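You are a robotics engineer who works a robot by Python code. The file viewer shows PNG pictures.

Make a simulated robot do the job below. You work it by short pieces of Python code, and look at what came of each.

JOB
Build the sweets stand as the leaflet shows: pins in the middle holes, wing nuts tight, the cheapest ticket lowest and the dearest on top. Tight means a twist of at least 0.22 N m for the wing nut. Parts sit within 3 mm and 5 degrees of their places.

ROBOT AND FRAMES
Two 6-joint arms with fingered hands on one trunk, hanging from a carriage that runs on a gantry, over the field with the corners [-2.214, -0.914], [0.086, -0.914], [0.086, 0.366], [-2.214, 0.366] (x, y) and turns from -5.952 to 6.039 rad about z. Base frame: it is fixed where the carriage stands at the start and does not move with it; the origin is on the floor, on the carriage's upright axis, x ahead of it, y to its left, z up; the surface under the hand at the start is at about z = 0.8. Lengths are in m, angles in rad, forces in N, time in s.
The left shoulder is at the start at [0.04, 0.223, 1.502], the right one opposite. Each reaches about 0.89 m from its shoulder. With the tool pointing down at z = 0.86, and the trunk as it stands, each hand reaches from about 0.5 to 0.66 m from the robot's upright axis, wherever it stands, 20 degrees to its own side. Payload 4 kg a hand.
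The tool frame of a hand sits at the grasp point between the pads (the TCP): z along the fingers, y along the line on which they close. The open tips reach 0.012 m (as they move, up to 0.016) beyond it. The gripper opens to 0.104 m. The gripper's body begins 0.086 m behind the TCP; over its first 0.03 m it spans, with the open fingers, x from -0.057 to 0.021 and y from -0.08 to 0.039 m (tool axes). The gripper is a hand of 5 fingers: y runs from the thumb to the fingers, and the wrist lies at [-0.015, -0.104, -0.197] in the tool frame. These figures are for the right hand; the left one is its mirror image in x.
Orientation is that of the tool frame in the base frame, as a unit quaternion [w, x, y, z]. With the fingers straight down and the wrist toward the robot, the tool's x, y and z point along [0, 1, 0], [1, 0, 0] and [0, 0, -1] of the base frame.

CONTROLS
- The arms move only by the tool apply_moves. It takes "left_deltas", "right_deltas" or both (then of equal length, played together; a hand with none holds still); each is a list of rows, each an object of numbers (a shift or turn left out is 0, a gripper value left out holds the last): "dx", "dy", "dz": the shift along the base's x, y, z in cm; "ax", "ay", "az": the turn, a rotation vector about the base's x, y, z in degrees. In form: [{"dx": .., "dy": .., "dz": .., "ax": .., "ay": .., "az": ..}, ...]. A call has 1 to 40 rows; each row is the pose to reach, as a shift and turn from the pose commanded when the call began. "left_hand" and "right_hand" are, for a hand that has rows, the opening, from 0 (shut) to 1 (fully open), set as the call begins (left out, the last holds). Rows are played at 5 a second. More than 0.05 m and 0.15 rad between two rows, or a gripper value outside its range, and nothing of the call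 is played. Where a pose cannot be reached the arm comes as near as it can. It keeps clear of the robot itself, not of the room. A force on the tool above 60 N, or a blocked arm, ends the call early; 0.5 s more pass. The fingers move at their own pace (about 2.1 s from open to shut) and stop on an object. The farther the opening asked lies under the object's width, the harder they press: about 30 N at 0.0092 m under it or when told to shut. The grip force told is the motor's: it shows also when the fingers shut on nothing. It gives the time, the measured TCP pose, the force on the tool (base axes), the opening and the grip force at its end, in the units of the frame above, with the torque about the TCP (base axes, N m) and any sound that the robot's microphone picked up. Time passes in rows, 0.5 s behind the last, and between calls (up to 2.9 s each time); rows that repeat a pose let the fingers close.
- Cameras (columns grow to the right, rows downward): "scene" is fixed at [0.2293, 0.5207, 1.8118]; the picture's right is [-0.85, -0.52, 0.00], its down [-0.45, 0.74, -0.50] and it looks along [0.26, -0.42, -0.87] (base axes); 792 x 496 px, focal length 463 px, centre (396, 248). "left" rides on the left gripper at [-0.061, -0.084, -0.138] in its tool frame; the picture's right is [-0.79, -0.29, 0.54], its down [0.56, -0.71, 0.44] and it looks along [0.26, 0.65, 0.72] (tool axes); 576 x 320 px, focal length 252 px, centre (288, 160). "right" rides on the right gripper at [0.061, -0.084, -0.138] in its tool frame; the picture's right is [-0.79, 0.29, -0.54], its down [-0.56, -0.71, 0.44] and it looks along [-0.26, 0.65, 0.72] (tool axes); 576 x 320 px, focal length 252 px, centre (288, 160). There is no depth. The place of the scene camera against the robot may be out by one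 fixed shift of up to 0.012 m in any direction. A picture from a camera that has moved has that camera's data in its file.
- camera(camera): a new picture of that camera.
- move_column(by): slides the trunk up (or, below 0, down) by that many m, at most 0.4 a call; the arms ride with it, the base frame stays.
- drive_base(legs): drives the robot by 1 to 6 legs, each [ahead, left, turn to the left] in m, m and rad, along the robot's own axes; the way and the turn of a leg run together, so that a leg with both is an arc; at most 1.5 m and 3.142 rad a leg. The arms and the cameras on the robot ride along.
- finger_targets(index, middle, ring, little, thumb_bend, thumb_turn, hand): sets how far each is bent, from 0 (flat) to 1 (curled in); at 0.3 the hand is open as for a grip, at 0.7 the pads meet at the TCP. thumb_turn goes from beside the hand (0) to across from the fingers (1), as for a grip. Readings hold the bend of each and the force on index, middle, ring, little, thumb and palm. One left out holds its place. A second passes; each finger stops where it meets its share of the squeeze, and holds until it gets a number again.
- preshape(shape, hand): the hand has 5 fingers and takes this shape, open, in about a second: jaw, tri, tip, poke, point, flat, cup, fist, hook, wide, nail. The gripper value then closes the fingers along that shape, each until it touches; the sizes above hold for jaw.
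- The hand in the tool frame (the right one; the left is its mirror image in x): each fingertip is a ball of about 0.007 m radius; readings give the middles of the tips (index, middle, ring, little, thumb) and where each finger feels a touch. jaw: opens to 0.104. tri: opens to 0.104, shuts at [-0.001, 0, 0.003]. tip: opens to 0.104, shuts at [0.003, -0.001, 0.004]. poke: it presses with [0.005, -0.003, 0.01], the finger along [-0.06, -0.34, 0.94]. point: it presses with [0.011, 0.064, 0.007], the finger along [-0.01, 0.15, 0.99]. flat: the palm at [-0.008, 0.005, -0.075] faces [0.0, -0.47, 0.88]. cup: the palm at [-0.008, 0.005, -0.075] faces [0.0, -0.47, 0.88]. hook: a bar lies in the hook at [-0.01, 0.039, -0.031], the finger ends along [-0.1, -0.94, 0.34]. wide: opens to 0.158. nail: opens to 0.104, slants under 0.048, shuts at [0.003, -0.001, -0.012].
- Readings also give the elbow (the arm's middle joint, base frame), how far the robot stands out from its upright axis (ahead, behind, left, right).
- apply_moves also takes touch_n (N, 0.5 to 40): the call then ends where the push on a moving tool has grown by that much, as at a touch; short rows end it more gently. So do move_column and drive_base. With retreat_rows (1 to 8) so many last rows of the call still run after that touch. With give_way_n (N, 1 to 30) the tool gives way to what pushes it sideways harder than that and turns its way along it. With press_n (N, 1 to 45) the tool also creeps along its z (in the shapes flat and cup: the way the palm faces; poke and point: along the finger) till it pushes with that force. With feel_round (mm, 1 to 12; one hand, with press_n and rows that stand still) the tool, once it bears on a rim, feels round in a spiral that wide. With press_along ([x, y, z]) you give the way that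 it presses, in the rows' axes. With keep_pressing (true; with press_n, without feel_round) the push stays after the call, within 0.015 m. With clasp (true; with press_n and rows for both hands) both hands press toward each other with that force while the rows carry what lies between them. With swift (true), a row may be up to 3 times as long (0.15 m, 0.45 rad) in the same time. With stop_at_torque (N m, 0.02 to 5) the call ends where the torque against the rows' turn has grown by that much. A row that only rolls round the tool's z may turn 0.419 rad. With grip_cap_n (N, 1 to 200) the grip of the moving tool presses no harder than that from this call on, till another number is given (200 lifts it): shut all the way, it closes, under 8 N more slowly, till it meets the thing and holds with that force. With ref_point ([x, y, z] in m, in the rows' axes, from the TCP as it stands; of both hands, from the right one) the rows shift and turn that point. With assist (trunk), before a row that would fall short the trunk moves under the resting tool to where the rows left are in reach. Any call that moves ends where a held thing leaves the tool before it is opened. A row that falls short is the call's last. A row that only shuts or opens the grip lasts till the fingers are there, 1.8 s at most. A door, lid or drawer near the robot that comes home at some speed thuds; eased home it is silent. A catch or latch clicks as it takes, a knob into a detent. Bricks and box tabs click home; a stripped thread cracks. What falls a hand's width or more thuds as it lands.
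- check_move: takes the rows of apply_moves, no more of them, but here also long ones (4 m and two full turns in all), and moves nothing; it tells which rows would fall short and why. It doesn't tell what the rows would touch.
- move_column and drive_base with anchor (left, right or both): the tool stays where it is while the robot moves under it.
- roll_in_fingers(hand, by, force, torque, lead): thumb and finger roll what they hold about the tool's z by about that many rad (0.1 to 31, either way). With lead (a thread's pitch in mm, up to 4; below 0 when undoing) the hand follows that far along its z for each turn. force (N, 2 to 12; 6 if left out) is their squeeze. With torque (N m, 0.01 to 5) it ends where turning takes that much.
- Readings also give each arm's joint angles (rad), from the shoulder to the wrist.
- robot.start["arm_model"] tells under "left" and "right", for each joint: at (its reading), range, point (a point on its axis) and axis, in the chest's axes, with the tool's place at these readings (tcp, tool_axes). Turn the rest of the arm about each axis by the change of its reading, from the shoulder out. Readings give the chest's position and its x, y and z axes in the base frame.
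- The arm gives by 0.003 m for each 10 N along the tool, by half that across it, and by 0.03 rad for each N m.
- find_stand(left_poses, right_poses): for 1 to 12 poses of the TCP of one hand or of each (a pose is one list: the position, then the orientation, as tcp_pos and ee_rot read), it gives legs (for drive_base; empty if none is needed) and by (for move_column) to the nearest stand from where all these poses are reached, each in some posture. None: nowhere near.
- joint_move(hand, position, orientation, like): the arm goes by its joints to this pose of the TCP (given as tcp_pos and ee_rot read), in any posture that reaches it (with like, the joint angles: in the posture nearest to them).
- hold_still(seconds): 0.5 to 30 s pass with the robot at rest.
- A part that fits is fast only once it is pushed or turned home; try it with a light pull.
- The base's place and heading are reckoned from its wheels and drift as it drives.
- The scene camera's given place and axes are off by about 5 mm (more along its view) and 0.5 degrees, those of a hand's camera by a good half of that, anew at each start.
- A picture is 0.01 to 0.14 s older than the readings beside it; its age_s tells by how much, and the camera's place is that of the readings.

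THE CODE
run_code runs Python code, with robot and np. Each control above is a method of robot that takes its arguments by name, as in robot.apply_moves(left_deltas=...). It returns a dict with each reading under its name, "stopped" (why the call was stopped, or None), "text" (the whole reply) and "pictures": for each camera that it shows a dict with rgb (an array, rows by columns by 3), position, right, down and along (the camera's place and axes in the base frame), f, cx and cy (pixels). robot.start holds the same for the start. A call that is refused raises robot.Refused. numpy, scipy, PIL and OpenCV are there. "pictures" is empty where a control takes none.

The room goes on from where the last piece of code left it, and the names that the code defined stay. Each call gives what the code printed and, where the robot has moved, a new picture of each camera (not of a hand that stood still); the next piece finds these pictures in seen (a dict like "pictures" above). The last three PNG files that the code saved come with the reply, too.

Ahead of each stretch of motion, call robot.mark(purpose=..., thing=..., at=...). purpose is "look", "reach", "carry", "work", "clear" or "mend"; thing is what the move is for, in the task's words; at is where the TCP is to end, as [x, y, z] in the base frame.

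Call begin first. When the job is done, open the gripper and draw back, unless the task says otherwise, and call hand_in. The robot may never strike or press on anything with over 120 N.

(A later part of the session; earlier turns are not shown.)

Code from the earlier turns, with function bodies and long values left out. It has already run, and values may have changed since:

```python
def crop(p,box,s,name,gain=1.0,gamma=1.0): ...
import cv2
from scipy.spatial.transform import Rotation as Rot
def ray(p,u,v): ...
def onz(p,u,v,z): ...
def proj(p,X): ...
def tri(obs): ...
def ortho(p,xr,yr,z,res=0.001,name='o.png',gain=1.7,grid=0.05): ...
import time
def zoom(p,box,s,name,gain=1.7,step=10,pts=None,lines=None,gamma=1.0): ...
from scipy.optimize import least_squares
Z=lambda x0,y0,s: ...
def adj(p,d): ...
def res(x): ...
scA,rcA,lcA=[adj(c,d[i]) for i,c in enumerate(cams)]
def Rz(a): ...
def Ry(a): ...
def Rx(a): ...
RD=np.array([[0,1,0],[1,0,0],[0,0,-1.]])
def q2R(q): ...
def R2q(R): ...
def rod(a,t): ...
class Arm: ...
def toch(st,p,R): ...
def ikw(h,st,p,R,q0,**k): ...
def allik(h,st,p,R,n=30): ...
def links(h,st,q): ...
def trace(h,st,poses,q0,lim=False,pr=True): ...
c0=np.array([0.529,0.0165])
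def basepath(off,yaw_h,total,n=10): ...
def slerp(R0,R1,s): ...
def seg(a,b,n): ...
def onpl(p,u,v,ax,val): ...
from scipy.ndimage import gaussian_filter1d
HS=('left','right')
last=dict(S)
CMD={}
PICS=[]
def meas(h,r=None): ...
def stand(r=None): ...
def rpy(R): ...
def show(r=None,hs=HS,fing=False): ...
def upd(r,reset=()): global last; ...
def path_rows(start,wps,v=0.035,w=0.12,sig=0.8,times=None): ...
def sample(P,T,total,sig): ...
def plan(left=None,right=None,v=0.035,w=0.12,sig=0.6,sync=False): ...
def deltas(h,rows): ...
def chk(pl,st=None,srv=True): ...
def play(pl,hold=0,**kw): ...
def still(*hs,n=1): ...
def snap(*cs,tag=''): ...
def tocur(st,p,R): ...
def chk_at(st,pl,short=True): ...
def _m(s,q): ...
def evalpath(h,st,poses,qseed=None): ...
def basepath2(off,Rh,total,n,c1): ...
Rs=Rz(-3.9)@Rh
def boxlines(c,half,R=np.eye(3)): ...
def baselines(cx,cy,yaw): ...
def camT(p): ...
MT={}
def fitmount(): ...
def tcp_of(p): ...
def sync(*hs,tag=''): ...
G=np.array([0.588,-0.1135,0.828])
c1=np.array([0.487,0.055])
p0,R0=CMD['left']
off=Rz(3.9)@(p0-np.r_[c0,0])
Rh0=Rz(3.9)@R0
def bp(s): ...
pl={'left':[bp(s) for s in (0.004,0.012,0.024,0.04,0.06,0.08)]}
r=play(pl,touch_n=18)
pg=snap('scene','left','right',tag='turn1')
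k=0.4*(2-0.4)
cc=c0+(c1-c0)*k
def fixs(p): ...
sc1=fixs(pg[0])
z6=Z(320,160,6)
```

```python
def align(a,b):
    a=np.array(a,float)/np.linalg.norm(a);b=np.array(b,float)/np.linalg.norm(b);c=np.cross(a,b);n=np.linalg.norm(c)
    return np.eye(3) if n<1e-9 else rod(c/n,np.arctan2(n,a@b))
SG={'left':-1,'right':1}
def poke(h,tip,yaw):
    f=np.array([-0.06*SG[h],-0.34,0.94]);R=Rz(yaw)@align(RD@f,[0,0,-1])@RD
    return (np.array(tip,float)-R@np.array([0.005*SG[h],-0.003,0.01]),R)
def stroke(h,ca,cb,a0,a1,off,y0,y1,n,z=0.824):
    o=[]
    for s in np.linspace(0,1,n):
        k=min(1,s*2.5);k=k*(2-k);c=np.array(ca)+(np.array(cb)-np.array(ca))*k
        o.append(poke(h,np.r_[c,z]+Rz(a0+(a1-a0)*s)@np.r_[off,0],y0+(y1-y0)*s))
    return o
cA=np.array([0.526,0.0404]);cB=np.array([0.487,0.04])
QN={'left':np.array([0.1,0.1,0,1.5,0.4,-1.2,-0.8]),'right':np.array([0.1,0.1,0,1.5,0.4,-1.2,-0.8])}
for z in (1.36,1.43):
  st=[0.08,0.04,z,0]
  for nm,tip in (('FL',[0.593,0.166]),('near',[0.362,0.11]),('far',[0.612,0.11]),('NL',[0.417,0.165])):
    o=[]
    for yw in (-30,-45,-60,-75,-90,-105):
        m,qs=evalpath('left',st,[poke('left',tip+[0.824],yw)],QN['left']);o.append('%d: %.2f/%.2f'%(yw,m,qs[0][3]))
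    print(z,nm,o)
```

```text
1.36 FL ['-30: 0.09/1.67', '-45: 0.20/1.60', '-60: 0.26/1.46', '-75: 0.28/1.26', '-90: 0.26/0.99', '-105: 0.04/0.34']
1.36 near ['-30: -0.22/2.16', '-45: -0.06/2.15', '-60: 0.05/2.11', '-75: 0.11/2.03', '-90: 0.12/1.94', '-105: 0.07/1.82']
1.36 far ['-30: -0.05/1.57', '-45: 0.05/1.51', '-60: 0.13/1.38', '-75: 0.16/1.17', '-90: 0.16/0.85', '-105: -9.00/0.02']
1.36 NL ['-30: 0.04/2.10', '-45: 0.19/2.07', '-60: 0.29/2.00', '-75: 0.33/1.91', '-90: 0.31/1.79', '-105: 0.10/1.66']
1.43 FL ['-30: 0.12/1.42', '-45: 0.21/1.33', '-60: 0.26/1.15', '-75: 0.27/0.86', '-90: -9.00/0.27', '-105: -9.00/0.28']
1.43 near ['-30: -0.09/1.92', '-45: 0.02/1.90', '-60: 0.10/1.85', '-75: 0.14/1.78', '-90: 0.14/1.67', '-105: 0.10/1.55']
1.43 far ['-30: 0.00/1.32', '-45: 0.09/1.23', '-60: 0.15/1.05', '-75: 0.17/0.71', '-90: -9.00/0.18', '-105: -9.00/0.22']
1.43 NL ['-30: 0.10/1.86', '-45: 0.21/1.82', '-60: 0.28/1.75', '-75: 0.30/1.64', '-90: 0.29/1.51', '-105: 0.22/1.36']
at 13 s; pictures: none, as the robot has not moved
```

```python
robot.mark(purpose='mend',thing='base of the stand: too heavy to turn with one hand, take it with two',at=[0.593,0.166,0.835])
p,R=CMD['left']
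play(still('left'),left_hand=0.45)
dy=0.185
hl=poke('left',[0.593,0.166-dy,0.90],-65);hr=poke('right',[0.458,-0.085-dy,0.92],65)
pl=plan(left=[(p+[0,0,0.04],R,0.025),hl],right=[hr]);chk(pl)
play(pl);show()
upd(robot.preshape(shape='poke',hand='left'));upd(robot.preshape(shape='poke',hand='right'));show(fing=True)
s_a=stand();print(last['robot x, y, heading'])
before={h:CMD[h] for h in HS}
upd(robot.drive_base(legs=[[0,dy,0]]));EP=2;show();s_b=stand();print(last['robot x, y, heading'])
ph=snap('scene','left','right',tag='pokehover')
for h,p in zip(HS,ph[1:]):print(h,before[h][0],tcp_of(p)[0],meas(h)[0])
```

```text
left 8 rows; err 0.000 min margin 0.06 min|q6| 1.29 max dq 0.14 end [ 0.26  0.07  0.    1.42  1.   -1.32 -1.2 ]
right 8 rows; err 0.000 min margin 0.11 min|q6| 1.35 max dq 0.13 end [-0.16  0.1   0.    1.96  1.   -1.35 -1.07]
every row is in reach
left fingertips at the last pose, as now bent (base frame): [[0.603, -0.045, 0.917], [0.62, -0.038, 0.916], [0.635, -0.028, 0.918], [0.655, -0.016, 0.929], [0.585, 0.011, 0.896]]
right fingertips at the last pose, as now bent (base frame): [[0.476, -0.22, 0.948], [0.496, -0.227, 0.946], [0.515, -0.237, 0.949], [0.533, -0.257, 0.963], [0.439, -0.324, 0.908]]
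t 18.1 stopped: None | stand [ 0.0798 -0.1465  1.4298  0.0022]
  left [ 0.5983 -0.0155  0.9101] [ -3.7 -20.3 -64.6] F [0.2, -0.7, 0.1] T [0.03, 0.02, 0.01] w 0.0465 g 0.1 q [ 0.26  0.07  0.    1.41  1.02 -1.32 -1.21]
  right [ 0.4612 -0.2748  0.9309] [  3.9 -20.   64.8] F [0.6, -0.2, -0.1] T [-0.03, -0.01, 0.01] w 0.1036 g 0.1 q [-0.16  0.12  0.    1.95  1.02 -1.35 -1.07]
   left joints allow a turn about the tool's z of: [1.92, -1.047] | right joints allow a turn about the tool's z of: [0.698, -1.047]
t 21.3 stopped: None | stand [ 0.0797 -0.1465  1.4298  0.0022]
  left [ 0.5982 -0.0155  0.91  ] [ -3.7 -20.3 -64.6] F [-0.1, 0.9, -0.3] T [-0.01, 0.01, -0.01] w 0.0 g 0.1 q [ 0.26  0.07  0.    1.41  1.02 -1.32 -1.21]
    ff [0.0, 0.0, 0.0, 0.0, 0.0, 0.0] tips [[-0.005, -0.0011, 0.0034], [0.0097, -0.0038, -0.0464], [0.0257, -0.0069, -0.055], [0.0422, -0.0104, -0.0616], [-0.0057, -0.0031, -0.0404]]
  right [ 0.4609 -0.2747  0.9307] [  3.8 -20.1  64.8] F [0.2, -0.6, 0.8] T [0.0, 0.02, -0.02] w 0.0 g 0.0 q [-0.16  0.12  0.    1.95  1.02 -1.35 -1.07]
    ff [0.1, 0.0, 0.0, 0.1, 0.0, 0.0] tips [[0.0063, 0.0022, 0.004], [-0.0095, -0.0035, -0.0421], [-0.0261, -0.0063, -0.0517], [-0.0423, -0.0104, -0.0554], [0.01, 0.0013, -0.0379]]
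[0.0807, -0.1499, 0.002]
t 23.1 stopped: None | stand [0.0786 0.0422 1.4301 0.0076]
  left [0.5973 0.1746 0.9093] [ -3.8 -20.2 -64.2] F [0.5, -0.2, 0.6] T [-0.02, -0.01, -0.03] w 0.0 g 0.0 q [ 0.26  0.07  0.    1.41  1.02 -1.32 -1.21]
  right [ 0.461  -0.085   0.9297] [  3.6 -20.1  65.2] F [-0.1, -0.8, 0.0] T [-0.01, 0.01, 0.03] w 0.0 g 0.0 q [-0.16  0.12  0.    1.95  1.02 -1.35 -1.07]
[0.0788, 0.0436, 0.005]
left [ 0.5979 -0.0162  0.9101] [0.5956 0.174  0.9103] [0.5973 0.1746 0.9093]
right [ 0.4629 -0.2728  0.9301] [ 0.4617 -0.083   0.9301] [ 0.461  -0.085   0.9297]
at 23 s; pictures: scene, right, left
```

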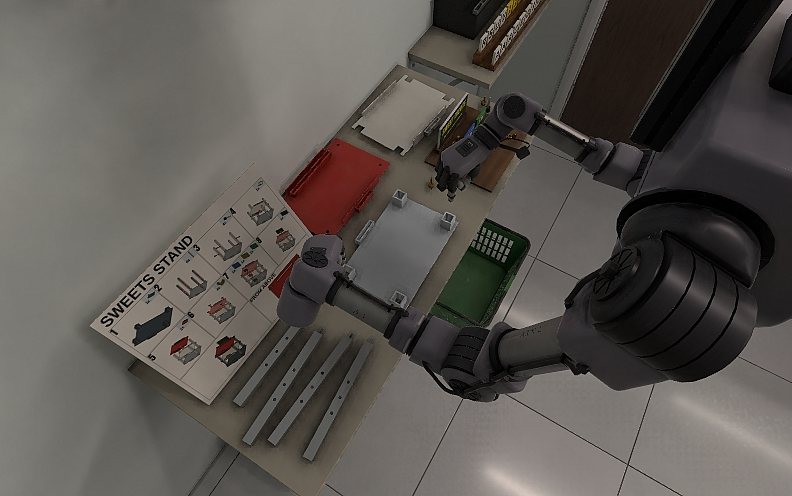

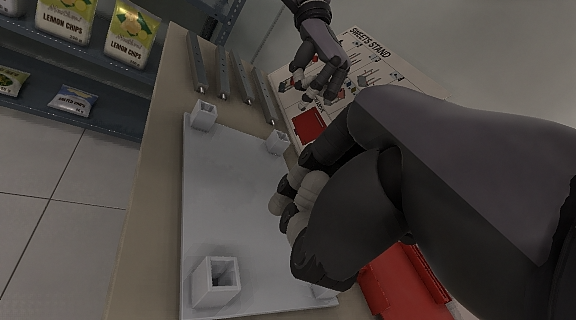

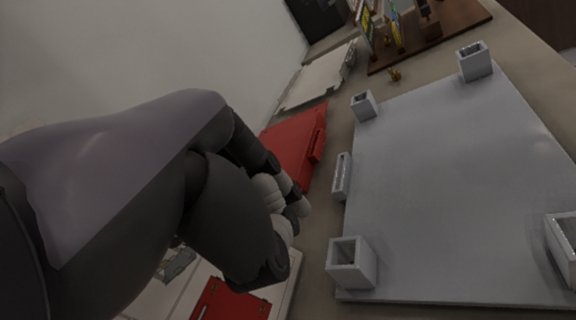

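```python
from scipy.ndimage import map_coordinates,gaussian_filter
CAL=dict(scene=np.array([0.006,-0.0011,-0.0025,0.0073,-0.0062,-0.0043]),left=np.zeros(6),right=np.zeros(6))
EPO={0:np.zeros(3)};PN={}
def rv(v):
    t=np.linalg.norm(v);return np.eye(3) if t<1e-12 else rod(v/t,t)
def rawcam(p):
    # mean of the camera's given place and the one that follows from the tool reading
    if 'raw' not in p:
        c,Rc=camT(p)
        if p['cam']!='scene':
            pp,R=meas(p['cam'],p['r']);t,Rm=MT[p['cam']];R2=slerp(Rc@Rm.T,R,0.5);p2=0.5*(c-Rc@Rm.T@t+pp)
            p['tool']=(p2,R2);c=p2+R2@t;Rc=R2@Rm
        p['raw']=(c,Rc)
    return p['raw']
def epoT(e):
    R=Rz(np.degrees(e[2]));o=np.array([0.5,0,0]);return R,o+np.r_[e[:2],0]-R@o
def cam(p,cal=None,epo=None,pn=None):
    c,Rc=rawcam(p);cal=CAL[p['cam']] if cal is None else cal
    if p['cam']=='scene':c=c+cal[:3];Rc=rv(cal[3:])@Rc
    else:
        pn=PN.get(p['i'],np.zeros(6)) if pn is None else pn
        tp=p['tool'][0];c=c+Rc@cal[:3];Rc=Rc@rv(cal[3:]);Rn=rv(pn[3:]);c=tp+Rn@(c-tp)+pn[:3];Rc=Rn@Rc
        e=EPO.get(p['ep'],np.zeros(3)) if epo is None else epo;R,t=epoT(e);c=R@c+t;Rc=R@Rc
    return dict(rgb=p['rgb'],position=c,right=Rc[:,0],down=Rc[:,1],along=Rc[:,2],f=p['f'],cx=p['cx'],cy=p['cy'])
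def grayof(p):
    if 'g' not in p:p['g']=gaussian_filter(p['rgb'].astype(float),(0.5,0.5,0))
    return p['g']
# mask of the own hand in the hand cameras (generous polygon)
def handmask(cn,uv):
    poly=np.array([[0,135],[165,88],[222,84],[262,112],[305,150],[318,215],[330,270],[345,320],[0,320]],np.float32)
    if cn=='right':poly=poly*[-1,1]+[576,0]
    if cn=='scene':return np.zeros(len(uv),bool)
    return np.array([cv2.pointPolygonTest(poly.astype(np.float32),(float(u),float(v)),False)>=0 for u,v in uv])
def occluded(o,X,boxes):
    occ=np.zeros(len(X),bool);D=X-o
    for c,half,R in boxes:
        oo=R.T@(o-c);dd=D@R;h=np.maximum(np.array(half)-3e-4,1e-5)
        with np.errstate(divide='ignore',invalid='ignore'):
            t1=(-h-oo)/dd;t2=(h-oo)/dd
        tn=np.minimum(t1,t2).max(1);tf=np.maximum(t1,t2).min(1);occ|=(tn<tf)&(tn<1-1e-4)&(tf>0)
    return occ
def findedges(p,cm,segs,boxes,r=2.0,step=3.0,thr=3.0,mask=None):
    g=grayof(p);H,W=g.shape[:2];out=[]
    for k,(A,B) in enumerate(segs):
        if min((A-cm['position'])@cm['along'],(B-cm['position'])@cm['along'])<0.03:continue
        a,b=proj(cm,A),proj(cm,B);Lp=np.linalg.norm(b-a)
        if Lp<5:continue
        n=int(min(14,max(1,(Lp-3)//step)));ts=(np.arange(n)+0.5)/n;ts=0.5+(ts-0.5)*(1-3/Lp)
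        X=A+ts[:,None]*(B-A);uv=proj(cm,X);d=(b-a)/Lp;nr=np.array([-d[1],d[0]])
        ok=~occluded(cm['position'],X,boxes)&(uv[:,0]>4)&(uv[:,0]<W-4)&(uv[:,1]>4)&(uv[:,1]<H-4)
        if not ok.any():continue
        ok&=~(handmask(p['cam'],uv) if mask is None else mask(uv))
        ss=np.arange(-r-0.5,r+0.51,0.25)
        for t,q in zip(ts[ok],uv[ok]):
            P=q[None,None]+ss[:,None,None]*nr+np.array([-1,0,1.])[None,:,None]*d
            v=np.stack([map_coordinates(g[...,c],[P[...,1]-0.5,P[...,0]-0.5],order=1).mean(1) for c in range(3)],1)
            gr=np.linalg.norm(v[4:]-v[:-4],axis=1)/1.732;gs=gaussian_filter1d(gr,1.0);i=int(np.argmax(gs))
            if gs[i]<thr or i==0 or i==len(gs)-1:continue
            dl=0.5*(gs[i-1]-gs[i+1])/(gs[i-1]-2*gs[i]+gs[i+1]-1e-9);s=ss[2:-2][i]+dl*0.25
            out.append((k,t,q[0]+s*nr[0],q[1]+s*nr[1],nr[0],nr[1],gs[i]))
    return np.array(out).reshape(-1,7)
def edgeres(cm,segs,E):
    SA=np.array(segs);k=E[:,0].astype(int);X=SA[k,0]+E[:,1:2]*(SA[k,1]-SA[k,0])
    return ((proj(cm,X)-E[:,2:4])*E[:,4:6]).sum(1)
def rect(cx,cy,hx,hy,z):
    V=[np.array([cx+i*hx,cy+j*hy,z]) for i,j in((1,1),(1,-1),(-1,-1),(-1,1))];return [(V[i],V[(i+1)%4]) for i in range(4)]
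DIM=dict(px=0.09,py=0.145,pz=0.808,so=0.0135,si=0.0105,sz=0.843)
def basemodel(pose,D=None):
    D=D or DIM;R=Rz(pose[2]);c=np.array([pose[0],pose[1],0]);sg=rect(0,0,D['px'],D['py'],D['pz']);bx=[(np.array([0,0,(0.8+D['pz'])/2]),[D['px'],D['py'],(D['pz']-0.8)/2])]
    for i in(-1,1):
        for j in(-1,1):
            o=rect(.07*i,.125*j,D['so'],D['so'],D['sz']);sg+=o+rect(.07*i,.125*j,D['si'],D['si'],D['sz'])+[(a,np.r_[a[:2],D['pz']+0.004]) for a,_ in o]
            bx.append((np.array([.07*i,.125*j,(D['sz']+D['pz'])/2]),[D['so'],D['so'],(D['sz']-D['pz'])/2]))
    return [(c+R@a,c+R@b) for a,b in sg],[(c+R@a,h,R) for a,h in bx]
def vislines(cm,segs,boxes):
    o=[]
    for A,B in segs:
        ts=np.linspace(0,1,13);X=A+ts[:,None]*(B-A);M=0.5*(X[1:]+X[:-1]);oc=occluded(cm['position'],M,boxes)
        o+=[(X[i],X[i+1]) for i in range(12) if not oc[i]]
    return o
def fitpose(ps,model,x0,sig,rs=(5,3,2,1.5),pr=True,**kw):
    x=np.array(x0,float);x00=x.copy();cms=[cam(p) for p in ps]
    for r in rs:
        sg,bx=model(x);Es=[findedges(p,c,sg,bx,r,**kw) for p,c in zip(ps,cms)]
        def f(x):
            sg,_=model(x);return np.concatenate([edgeres(c,sg,E)/0.5 for c,E in zip(cms,Es) if len(E)]+[(x-x00)/sig])
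        s=least_squares(f,x,loss='cauchy',x_scale=sig);x=s.x
    if pr:print('fit',x,'n',[len(E) for E in Es],'med %.2f px'%(np.median(np.abs(s.fun[:-len(x)]))*0.5))
    return x
for p in PICS:print(p['i'],p['cam'],p['tag'],p['ep'],end='; ')
print()
for p in ph:xb=fitpose([p],basemodel,[0.526,0.0404,0.7],np.array([.01,.01,2]))
for p,n,bx in((ph[1],'a.png',(310,30,576,320)),(ph[2],'b.png',(160,80,360,320))):
    cm=cam(p);zoom(cm,bx,4.5,n,lines=vislines(cm,*basemodel([0.526,0.0404,0.7])),gain=2)
```

```text
0 scene start 0; 1 right start 0; 2 left start 0; 3 scene drive1 1; 4 left drive1 1; 5 right drive1 1; 6 left hover_hi 1; 7 right hover_hi 1; 8 scene hover 1; 9 left hover 1; 10 right hover 1; 11 left gripbase 1; 12 right gripbase 1; 13 scene turn1 1; 14 left turn1 1; 15 right turn1 1; 16 scene pokehover 2; 17 left pokehover 2; 18 right pokehover 2; 
fit [0.5264 0.041  0.9792] n [88] med 0.58 px
fit [0.5264 0.0398 1.0107] n [175] med 0.48 px
fit [0.5263 0.0429 1.3369] n [118] med 0.50 px
at 23 s; pictures: a.png, b.png
```

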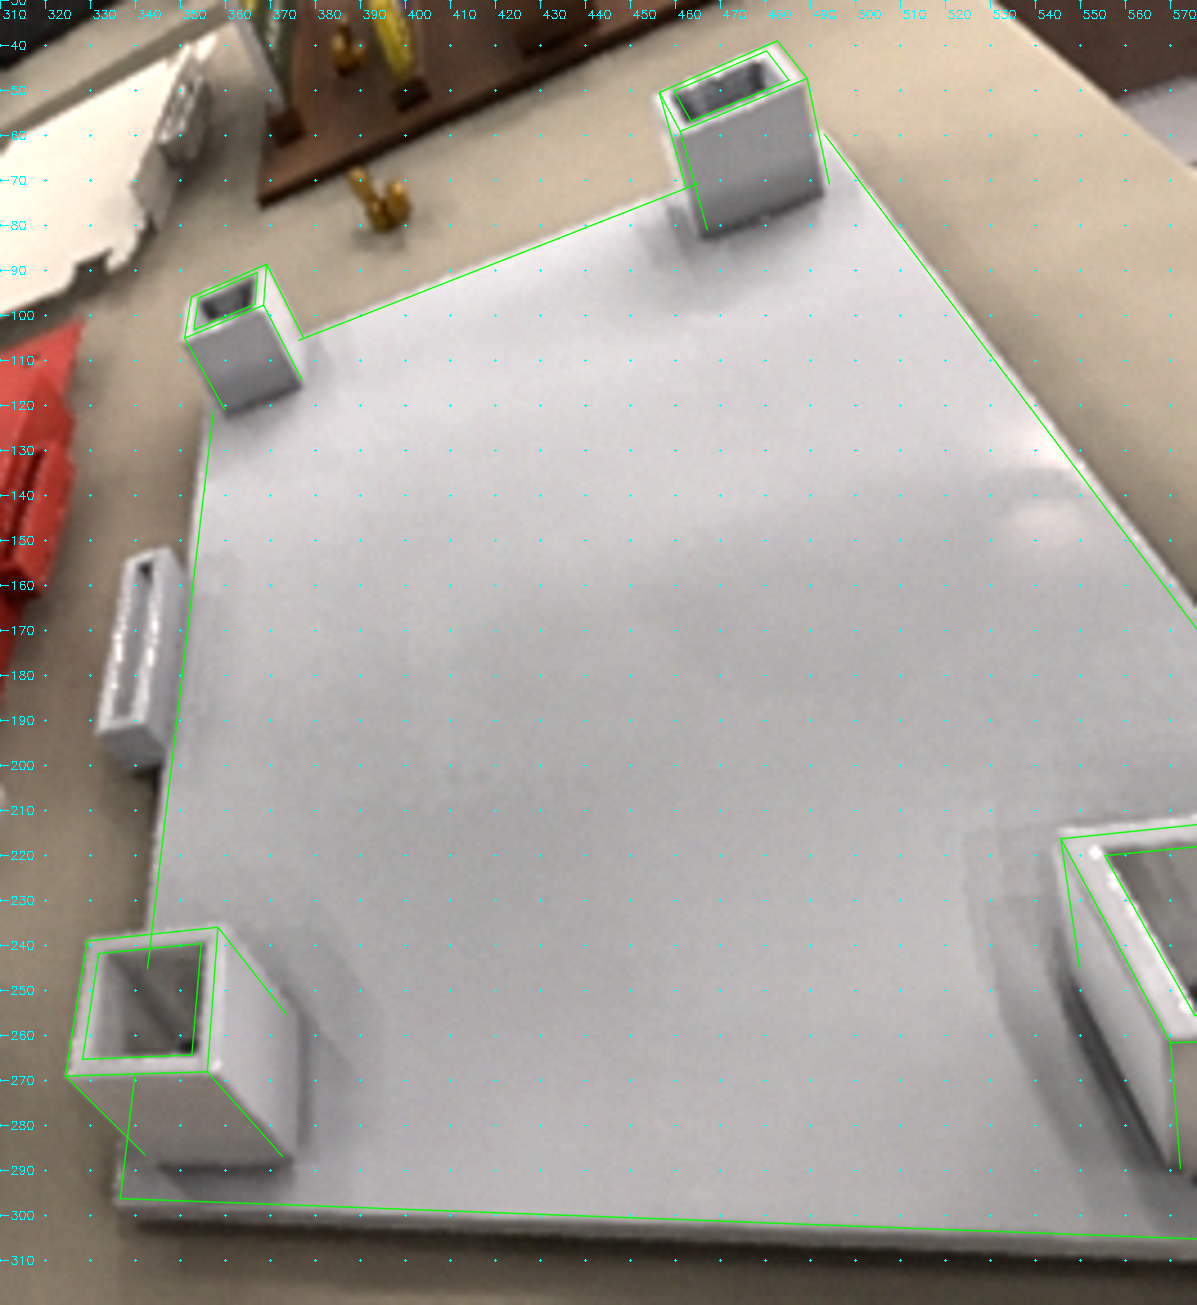

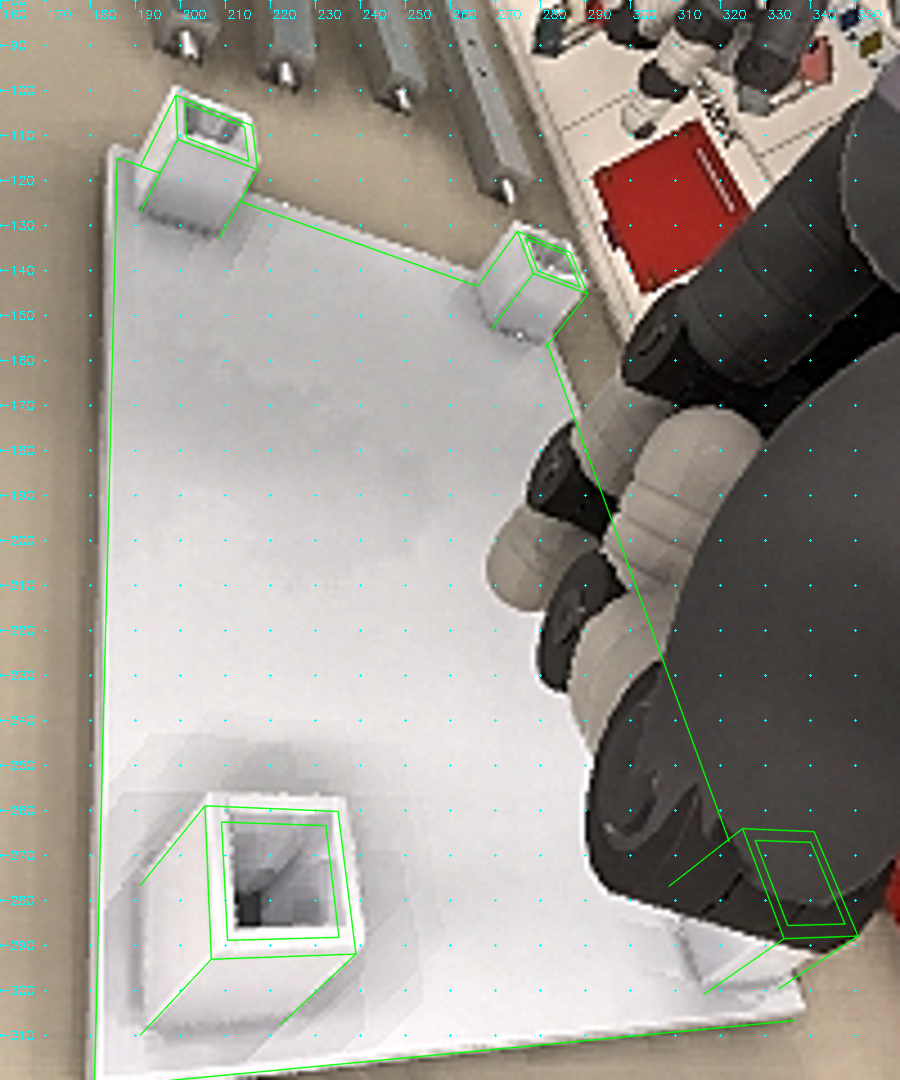

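```python
from scipy.sparse import lil_matrix
def place(pose,sg,bx):
    R=Rz(pose[2]);c=np.array([pose[0],pose[1],0]);return [(c+R@np.array(a),c+R@np.array(b)) for a,b in sg],[(c+R@np.array(a),h,R) for a,h in bx]
def poly(V):return [(np.array(V[i],float),np.array(V[(i+1)%len(V)],float)) for i in range(len(V))]
def circ(cx,cy,r,z,n=6):return poly([[cx+r*np.cos(t),cy+r*np.sin(t),z] for t in np.arange(n)*2*np.pi/n])
def m_base(pose,d):return basemodel(pose,dict(px=d[0],py=d[1],pz=d[2],so=d[3],si=d[4],sz=d[5]))
def m_post(pose,d):return place(pose,rect(0,0,d[0],d[1],d[2]),[([0,0,0.81],[d[0],d[1],0.01])])
def m_top(pose,d):
    hx,hy,z=d;sg=[([-hx,-hy,z],[hx,-hy,z]),([-hx,-hy,z],[-hx,-0.09,z]),([-hx,hy,z],[-hx,0.09,z]),([hx,-hy,z],[hx,-0.09,z]),([-hx,hy,z],[-0.04,hy,z])]
    return place(pose,sg,[([0,0,z-.002],[hx,hy,.002]),([-hx+.001,0,.815],[.002,.085,.015])])
def m_shelf(pose,d):
    hx,hy,z,n0,n1,ny=d;sg=[]
    for j in(-1,1):
        V=[[-hx,j*.095,z],[-hx,j*hy,z],[-n1,j*hy,z],[-n1,j*ny,z],[-n0,j*ny,z],[-n0,j*hy,z],[n0,j*hy,z],[n0,j*ny,z],[n1,j*ny,z],[n1,j*hy,z],[hx,j*hy,z],[hx,j*.095,z]];sg+=poly(V)[:-1]
    return place(pose,sg,[([-hx+.001,0,.815],[.002,.085,.015])])
def m_tray(pose,d):
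    hx,hy,z=d;return place(pose,[([-hx,-hy,z],[-hx,hy,z]),([-hx,hy,z],[-.05,hy,z]),([-hx,-hy,z],[-.05,-hy,z]),([.045,hy,z],[hx,hy,z]),([.045,-hy,z],[hx,-hy,z])],[])
def m_table(pose,d):
    return place(pose,[([0,y,.8],[0,y+.2,.8]) for y in(-.54,-.34,-.14,.06,.26)]+[([0.0,d[0],.8],[.15,d[0],.8]),([.22,d[0],.8],[.48,d[0],.8])],[])
OCC=[(np.array([.5955,-.364,.852]),[.003,.08,.047],np.eye(3)),(np.array([.544,-.364,.83]),[.003,.106,.022],np.eye(3)),(np.array([.488,-.364,.823]),[.015,.125,.016],np.eye(3))]
DIMS=dict(base=np.array([.09,.145,.808,.0135,.0105,.843]),post=np.array([.01,.13,.82]),top=np.array([.09,.145,.816]),shelf=np.array([.09,.137,.816,.059,.081,.114]),tray=np.array([.102,.125,.807]),table=np.array([-.55]))
DIM0={k:v.copy() for k,v in DIMS.items()}
MOD=dict(base=m_base,post=m_post,top=m_top,shelf=m_shelf,tray=m_tray,table=m_table)
INF=10**6
OBJ=dict(B0=['base',np.array([.529,.0165,-3.9]),0,10],B1=['base',np.array([.5264,.041,1.0]),16,INF],
 P1=['post',np.array([.6232,.401,-.8]),0,INF],P2=['post',np.array([.5645,.449,1.9]),0,INF],P3=['post',np.array([.5107,.423,-2.1]),0,INF],P4=['post',np.array([.4485,.410,4.6]),0,INF],
 T=['top',np.array([.7775,-.033,.3]),0,INF],SH=['shelf',np.array([.7515,-.361,-4.9]),0,INF],TR=['tray',np.array([.5105,-.365,0]),0,INF],TB=['table',np.array([.388,0,0]),0,INF])
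USE=[i for i in range(19) if i not in(11,12,13,14,15)]
MASK={}
def ba(use=None,rs=(3,2,1.5),objs=None,free_dims=True,pr=True):
    use=use or USE;ps=[PICS[i] for i in use];objs=objs or list(OBJ)
    for r in rs:
        blocks={}
        def add(k,val,pri,sg):blocks[k]=(np.array(val,float),np.array(pri,float),np.array(sg,float))
        add('scene',CAL['scene'],np.zeros(6),[.008]*3+[.008]*3)
        for h in HS:add(h,CAL[h],np.zeros(6),[.002]*3+[.004]*3)
        for e in sorted({p['ep'] for p in ps}):add(('e',e),EPO.get(e,np.zeros(3)),np.zeros(3),[1e-5]*3 if e==0 else [.003,.003,.005])
        for p in ps:
            if p['cam']!='scene':add(('p',p['i']),PN.get(p['i'],np.zeros(6)),np.zeros(6),[.0006]*3+[.0018]*3)
        for k in DIMS:add(('d',k),DIMS[k],DIM0[k] if free_dims else DIMS[k],np.full(len(DIMS[k]),.002 if free_dims else 1e-5))
        for k in objs:add(('o',k),OBJ[k][1],OBJ[k][1],[.02,.02 if k!='TB' else 1e-5,5])
        sl={};n=0
        for k,b in blocks.items():sl[k]=slice(n,n+len(b[0]));n+=len(b[0])
        x0,pri,sg=[np.concatenate([b[j] for b in blocks.values()]) for j in range(3)]
        obs=[]
        for p in ps:
            cm=cam(p);act=[k for k in objs if OBJ[k][2]<=p['i']<=OBJ[k][3]];ms={k:MOD[OBJ[k][0]](OBJ[k][1],DIMS[OBJ[k][0]]) for k in act}
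            bx=OCC+sum([m[1] for m in ms.values()],[])
            for k in act:
                E=findedges(p,cm,ms[k][0],bx,r,thr=4.0,mask=MASK.get(p['i']))
                if len(E)>=4:obs.append((p,k,E))
        def f(x):
            cms={p['i']:(cam(p,x[sl[p['cam']]]) if p['cam']=='scene' else cam(p,x[sl[p['cam']]],x[sl[('e',p['ep'])]],x[sl[('p',p['i'])]])) for p in ps}
            ms={k:np.array(MOD[OBJ[k][0]](x[sl[('o',k)]],x[sl[('d',OBJ[k][0])]])[0]) for k in objs}
            e=np.concatenate([edgeres(cms[p['i']],ms[k],E) for p,k,E in obs])/0.4
            e=np.sign(e)*np.sqrt(np.log1p(e*e))*0.7
            return np.r_[e,(x-pri)/sg]
        m=sum(len(E) for _,_,E in obs);J=lil_matrix((m+n,n),dtype=int);a=0
        for p,k,E in obs:
            ks=[p['cam'],('o',k),('d',OBJ[k][0])]+([] if p['cam']=='scene' else [('e',p['ep']),('p',p['i'])])
            for kk in ks:J[a:a+len(E),sl[kk]]=1
            a+=len(E)
        for i in range(n):J[m+i,i]=1
        from scipy.optimize._numdiff import approx_derivative,group_columns
        Jc=J.tocsr();grp=group_columns(Jc);x=x0.copy()
        for it in range(8):
            f0=f(x);Jd=approx_derivative(lambda y:f(x+y*sg),np.zeros(n),method='2-point',abs_step=1e-3,f0=f0,sparsity=(Jc,grp))
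            Hh=(Jd.T@Jd).toarray();dx=-np.linalg.solve(Hh,Jd.T@f0);t=1.0
            while t>0.05 and np.sum(f(x+t*dx*sg)**2)>np.sum(f0**2):t/=2
            x=x+t*dx*sg
        cov=np.sqrt(np.diag(np.linalg.inv(Hh)))*sg
        for k in blocks:
            v=x[sl[k]].copy()
            if k in CAL:CAL[k]=v
            elif k[0]=='e':EPO[k[1]]=v
            elif k[0]=='p':PN[k[1]]=v
            elif k[0]=='d':DIMS[k[1]]=v
            else:OBJ[k[1]][1]=v
        if pr:print('r',r,'n',m,'med',np.median(np.abs(f(x)[:m]))*0.4/0.7)
    if pr:
        for k in blocks:
            if k in CAL or k[0]!='p':print(k,x[sl[k]],'+-',cov[sl[k]] if k in CAL or k[0]=='e' else '')
        print('pn rms',np.sqrt(np.mean([x[sl[k]]**2 for k in blocks if k not in CAL and k[0]=='p'],0)))
t0=time.time();ba(rs=(4,3,2,1.5));print(time.time()-t0)
def overlay(p,box,s,name,extra=None,gain=1.8,step=0):
    cm=cam(p);ms=[MOD[o[0]](o[1],DIMS[o[0]]) for o in OBJ.values() if o[2]<=p['i']<=o[3]]+(extra or [])
    return zoom(cm,box,s,name,lines=vislines(cm,sum([m[0] for m in ms],[]),OCC+sum([m[1] for m in ms],[])),gain=gain,step=step)
overlay(PICS[1],(0,0,320,320),4,'a.png');overlay(PICS[18],(130,0,360,320),4,'b.png');overlay(PICS[3],(215,50,550,480),3,'c.png');
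```

```text
r 4 n 3665 med 0.15108351676572815
r 3 n 3603 med 0.1361265796590185
r 2 n 3573 med 0.12753166754260262
r 1.5 n 3404 med 0.11329907484797733
scene [ 0.0122 -0.0017 -0.0039  0.0073 -0.0032 -0.0076] +- [0.0015 0.0012 0.0014 0.001  0.0012 0.0014]
left [-0.0019  0.0002 -0.001   0.0002  0.0043 -0.0005] +- [0.0006 0.0006 0.0005 0.0013 0.0014 0.0012]
right [-0.      0.0013 -0.0004 -0.0042 -0.0021  0.0012] +- [0.0007 0.0007 0.0006 0.0014 0.0013 0.0013]
('e', 0) [0. 0. 0.] +- [0. 0. 0.]
('e', 1) [ 0.0011  0.0011 -0.0004] +- [0.0006 0.0006 0.0012]
('e', 2) [ 0.0018  0.0018 -0.0019] +- [0.0007 0.0008 0.0017]
('d', 'base') [0.0922 0.147  0.8087 0.014  0.0105 0.843 ] +- 
('d', 'post') [0.0101 0.1294 0.8212] +- 
('d', 'top') [0.0956 0.1447 0.8158] +- 
('d', 'shelf') [0.0924 0.1353 0.8156 0.0591 0.0808 0.1138] +- 
('d', 'tray') [0.1028 0.1249 0.8083] +- 
('d', 'table') [-0.5484] +- 
('o', 'B0') [ 0.5296  0.0166 -4.0378] +- 
('o', 'B1') [0.5278 0.042  0.8803] +- 
('o', 'P1') [ 0.6233  0.3999 -1.1923] +- 
('o', 'P2') [0.5652 0.4479 2.1243] +- 
('o', 'P3') [ 0.5121  0.422  -2.4905] +- 
('o', 'P4') [0.4504 0.4093 4.9273] +- 
('o', 'T') [ 0.7805 -0.0334  0.0283] +- 
('o', 'SH') [ 0.7501 -0.3601 -4.7267] +- 
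('o', 'TR') [ 0.5095 -0.3634  0.0205] +- 
('o', 'TB') [ 0.3864  0.     -0.0066] +- 
pn rms [0.0005 0.0005 0.0004 0.0007 0.0007 0.0009]
26.584789514541626
at 23 s; pictures: a.png, b.png, c.png
```

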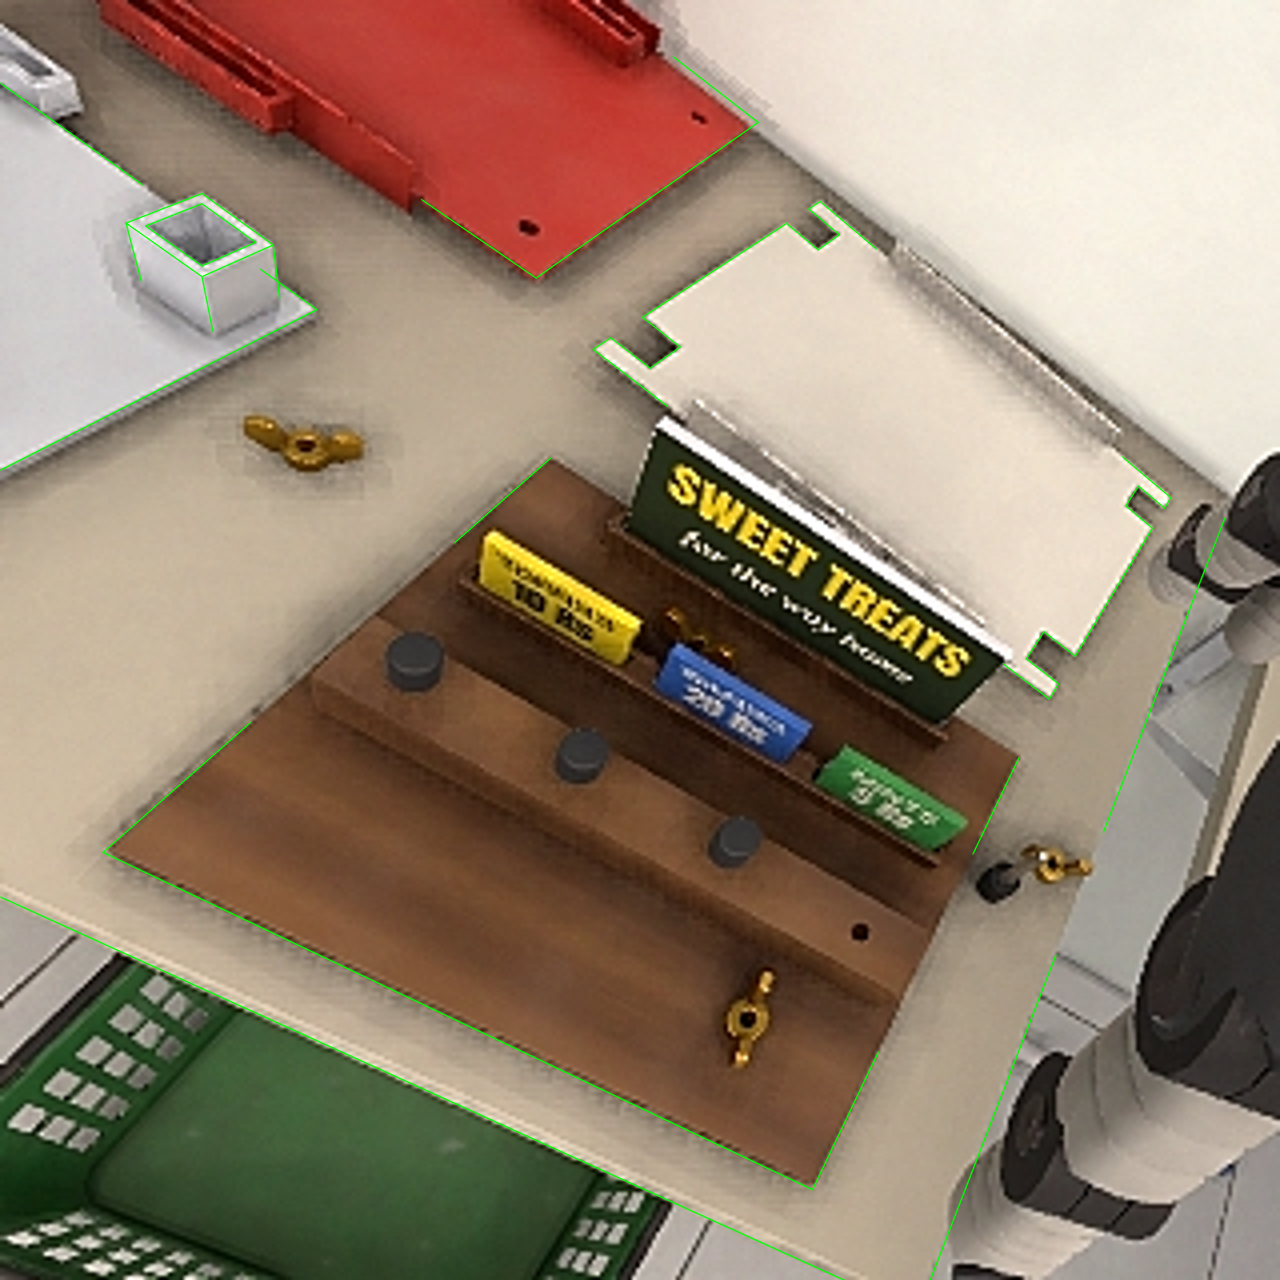

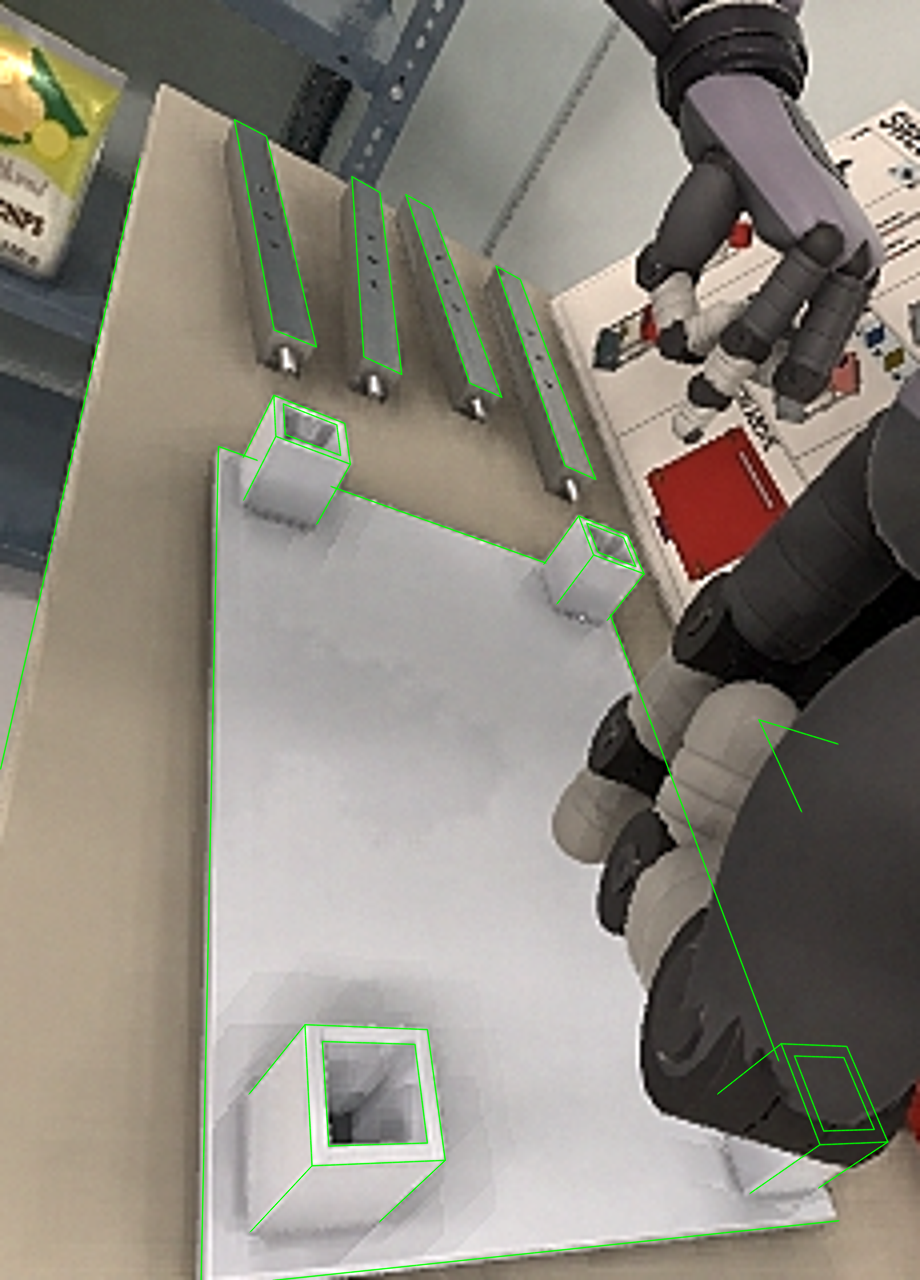

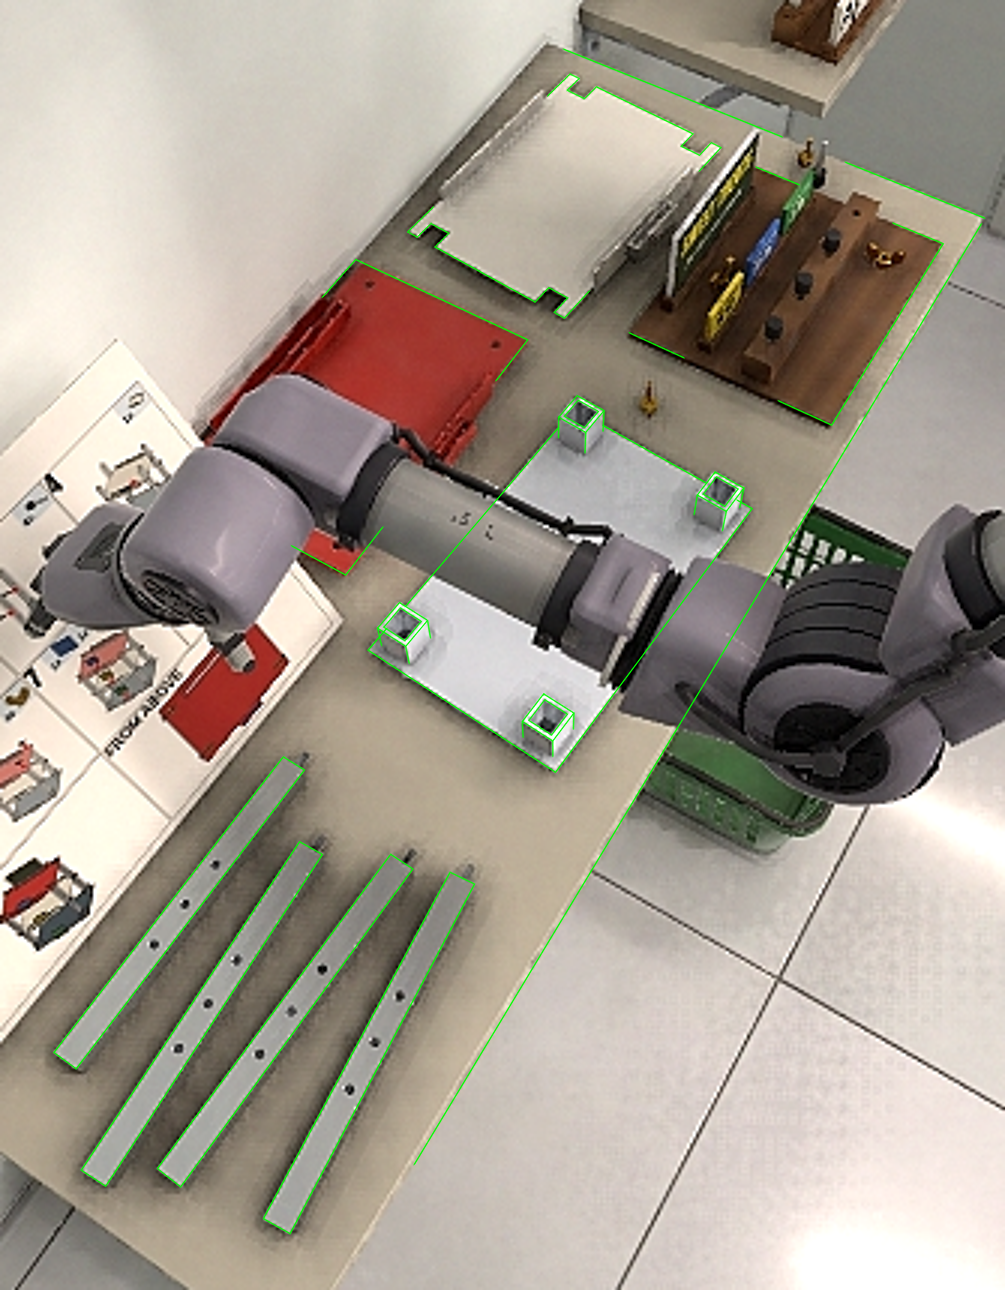

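```python
del OBJ['TB'];OBJ['T'][1]=np.array([.7769,-.0334,0.03]);DIM0['top']=np.array([.092,.145,.816]);DIMS['top']=DIM0['top'].copy()
DIM0['base']=np.array([.092,.147,.808,.014,.0105,.843]);DIM0['shelf'][:2]=[.092,.135]
ba(rs=(1.5,),pr=False);print(OBJ['B1'],EPO,CAL)
def wtool(p):
    rawcam(p);tp,R=p['tool'];pn=PN.get(p['i'],np.zeros(6));Re,t=epoT(EPO.get(p['ep'],np.zeros(3)))
    return Re@(tp+pn[:3])+t,Re@rv(pn[3:])@R
def wmeas(h,r=None):
    p,R=meas(h,r);Re,t=epoT(EPO.get(EP,np.zeros(3)));return Re@p+t,Re@R
def deltas(h,rows):
    p0,R0=CMD[h];o=[];Re=epoT(EPO.get(EP,np.zeros(3)))[0].T
    for p,R in rows:
        d=Re@(np.array(p)-p0)*100;a=Re@Rot.from_matrix(R@R0.T).as_rotvec(degrees=True)
        o.append(dict(dx=float(d[0]),dy=float(d[1]),dz=float(d[2]),ax=float(a[0]),ay=float(a[1]),az=float(a[2])))
    return o
def play(pl,hold=0,**kw):
    pl={h:list(r)+[r[-1]]*hold for h,r in pl.items()};n=len(next(iter(pl.values())))
    for i in range(0,n,40):
        part={h:r[i:i+40] for h,r in pl.items()}
        r=robot.apply_moves(**{h+'_deltas':deltas(h,x) for h,x in part.items()},**kw);upd(r)
        if r['stopped'] or 'press_n' in kw or 'give_way_n' in kw:
            for h in part:CMD[h]=wmeas(h)
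        else:
            for h,x in part.items():CMD[h]=x[-1][:2]
        if r['stopped']:break
    return r
def show(r=None,hs=HS,fing=False):
    r=r or last;print('t',r['t'],'stopped:',r['stopped'],'| stand',np.round(stand(r),3))
    for h in hs:
        p,R=wmeas(h,r);print(' ',h,p,rpy(R),'err',np.round((p-CMD[h][0])*1000,1),np.round(Rot.from_matrix(R@CMD[h][1].T).as_rotvec(degrees=True),1),'F',r[h+'_force'],'T',r[h+'_wrist_torque'],'w',r[h+'_width'],'g',r[h+'_grip_force'],'q',np.round(r[h+'_joint angles'],2))
        if fing:print('    ff',r[h+'_finger forces'],'tips',r[h+'_fingertips'])
    ex=[l for l in r['text'].split('\n') if not l.startswith(('left_','right_','t:','trunk travel','robot x','stands out','chest','left joints','right joints'))]
    if ex:print('  ',' | '.join(ex))
for h,p in zip(HS,ph[1:]):CMD[h]=wtool(p)
TIP={h:np.array(ph[1]['r'][h+'_fingertips'][0]) for h in HS};print(TIP)
def poke(h,tip,yaw):
    f=np.array([-0.06*SG[h],-0.34,0.94]);R=Rz(yaw)@align(RD@f,[0,0,-1])@RD
    return (np.array(tip,float)-R@TIP[h],R)
def sock(b,i,j,z):return np.r_[b[:2],z]+Rz(b[2])@[.07*i,.125*j,0]
b=OBJ['B1'][1].copy();OBJ['B1'][3]=len(PICS)-1
YW={'left':-65,'right':65}
robot.mark(purpose='reach',thing='base of the stand: a finger in each of two diagonal sockets',at=[float(x) for x in sock(b,1,1,0.832)])
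pl=plan(left=[poke('left',sock(b,1,1,0.865),-65),poke('left',sock(b,1,1,0.853),-65)+(0.012,)],right=[poke('right',sock(b,-1,-1,0.865),65),poke('right',sock(b,-1,-1,0.853),65)+(0.012,)],v=0.025);chk(pl,srv=False)
play(pl);show()
pl=plan(left=[poke('left',sock(b,1,1,0.828),-65)],right=[poke('right',sock(b,-1,-1,0.828),65)],v=0.006,sig=0)
play(pl,touch_n=6);show(fing=True)
```

```text
['base', array([0.5277, 0.0417, 0.9275]), 16, 1000000] {0: array([0., 0., 0.]), 1: array([ 0.0011,  0.0012, -0.0006]), 2: array([ 0.0016,  0.0014, -0.001 ])} {'scene': array([ 0.0102, -0.0027, -0.0018,  0.0091, -0.0041, -0.0069]), 'left': array([-0.0015,  0.001 , -0.0008,  0.0016,  0.0036, -0.0009]), 'right': array([-0.0005,  0.0014, -0.0002, -0.0046, -0.0012,  0.0006])}
{'left': array([-0.005 , -0.0011,  0.0034]), 'right': array([ 0.0048, -0.0004,  0.0034])}
left 6 rows; err 0.000 min margin 0.26 min|q6| 1.22 max dq 0.08 end [ 0.32  0.06  0.    1.16  1.04 -1.22 -1.37]
right 6 rows; err 0.000 min margin 0.30 min|q6| 1.23 max dq 0.08 end [-0.12  0.1   0.    1.69  1.05 -1.23 -1.27]
t 24.7 stopped: None | stand [0.079 0.043 1.43  0.008]
  left [0.6009 0.1689 0.8571] [ -3.7 -20.3 -64.3] err [ 0.5 -1.2  0.8] [-0.5 -0.1  0.1] F [0.6, -0.1, 0.5] T [0.01, -0.01, 0.03] w 0.0 g 0.1 q [ 0.32  0.05  0.    1.16  1.05 -1.22 -1.38]
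  right [ 0.463  -0.0873  0.8561] [  3.8 -20.2  64.5] err [-0.9 -0.1  0.1] [ 0.4 -0.   0.2] F [0.9, 0.5, 0.0] T [-0.01, 0.0, 0.0] w 0.0 g 0.1 q [-0.13  0.11  0.    1.69  1.07 -1.23 -1.28]
t 26.2 stopped: None | stand [0.079 0.042 1.43  0.008]
  left [0.6015 0.1713 0.8309] [ -3.9 -19.9 -64.1] err [ 1.1  1.2 -0.4] [-0.2  0.2  0.1] F [-0.2, -1.0, 0.3] T [0.0, 0.04, 0.02] w 0.0 g 0.1 q [ 0.36  0.05  0.    1.03  1.07 -1.18 -1.46]
    ff [0.0, 0.1, 0.0, 0.1, 0.0, 0.0] tips [[-0.005, -0.0011, 0.0034], [0.0097, -0.0038, -0.0464], [0.0257, -0.0069, -0.055], [0.0422, -0.0104, -0.0616], [-0.0057, -0.0031, -0.0404]]
  right [ 0.4621 -0.0875  0.8315] [  3.8 -20.2  64.5] err [-1.8 -0.3  0.5] [ 0.4 -0.   0.2] F [0.1, -1.1, -0.2] T [-0.02, 0.01, -0.02] w 0.0 g 0.1 q [-0.11  0.1   0.    1.6   1.09 -1.2  -1.35]
    ff [0.0, 0.0, 0.1, 0.1, 0.0, 0.1] tips [[0.0048, -0.0004, 0.0034], [-0.0099, -0.004, -0.0475], [-0.0262, -0.0072, -0.0555], [-0.0415, -0.009, -0.0608], [0.0067, -0.0034, -0.0411]]
at 26 s; pictures: scene, right, left
```

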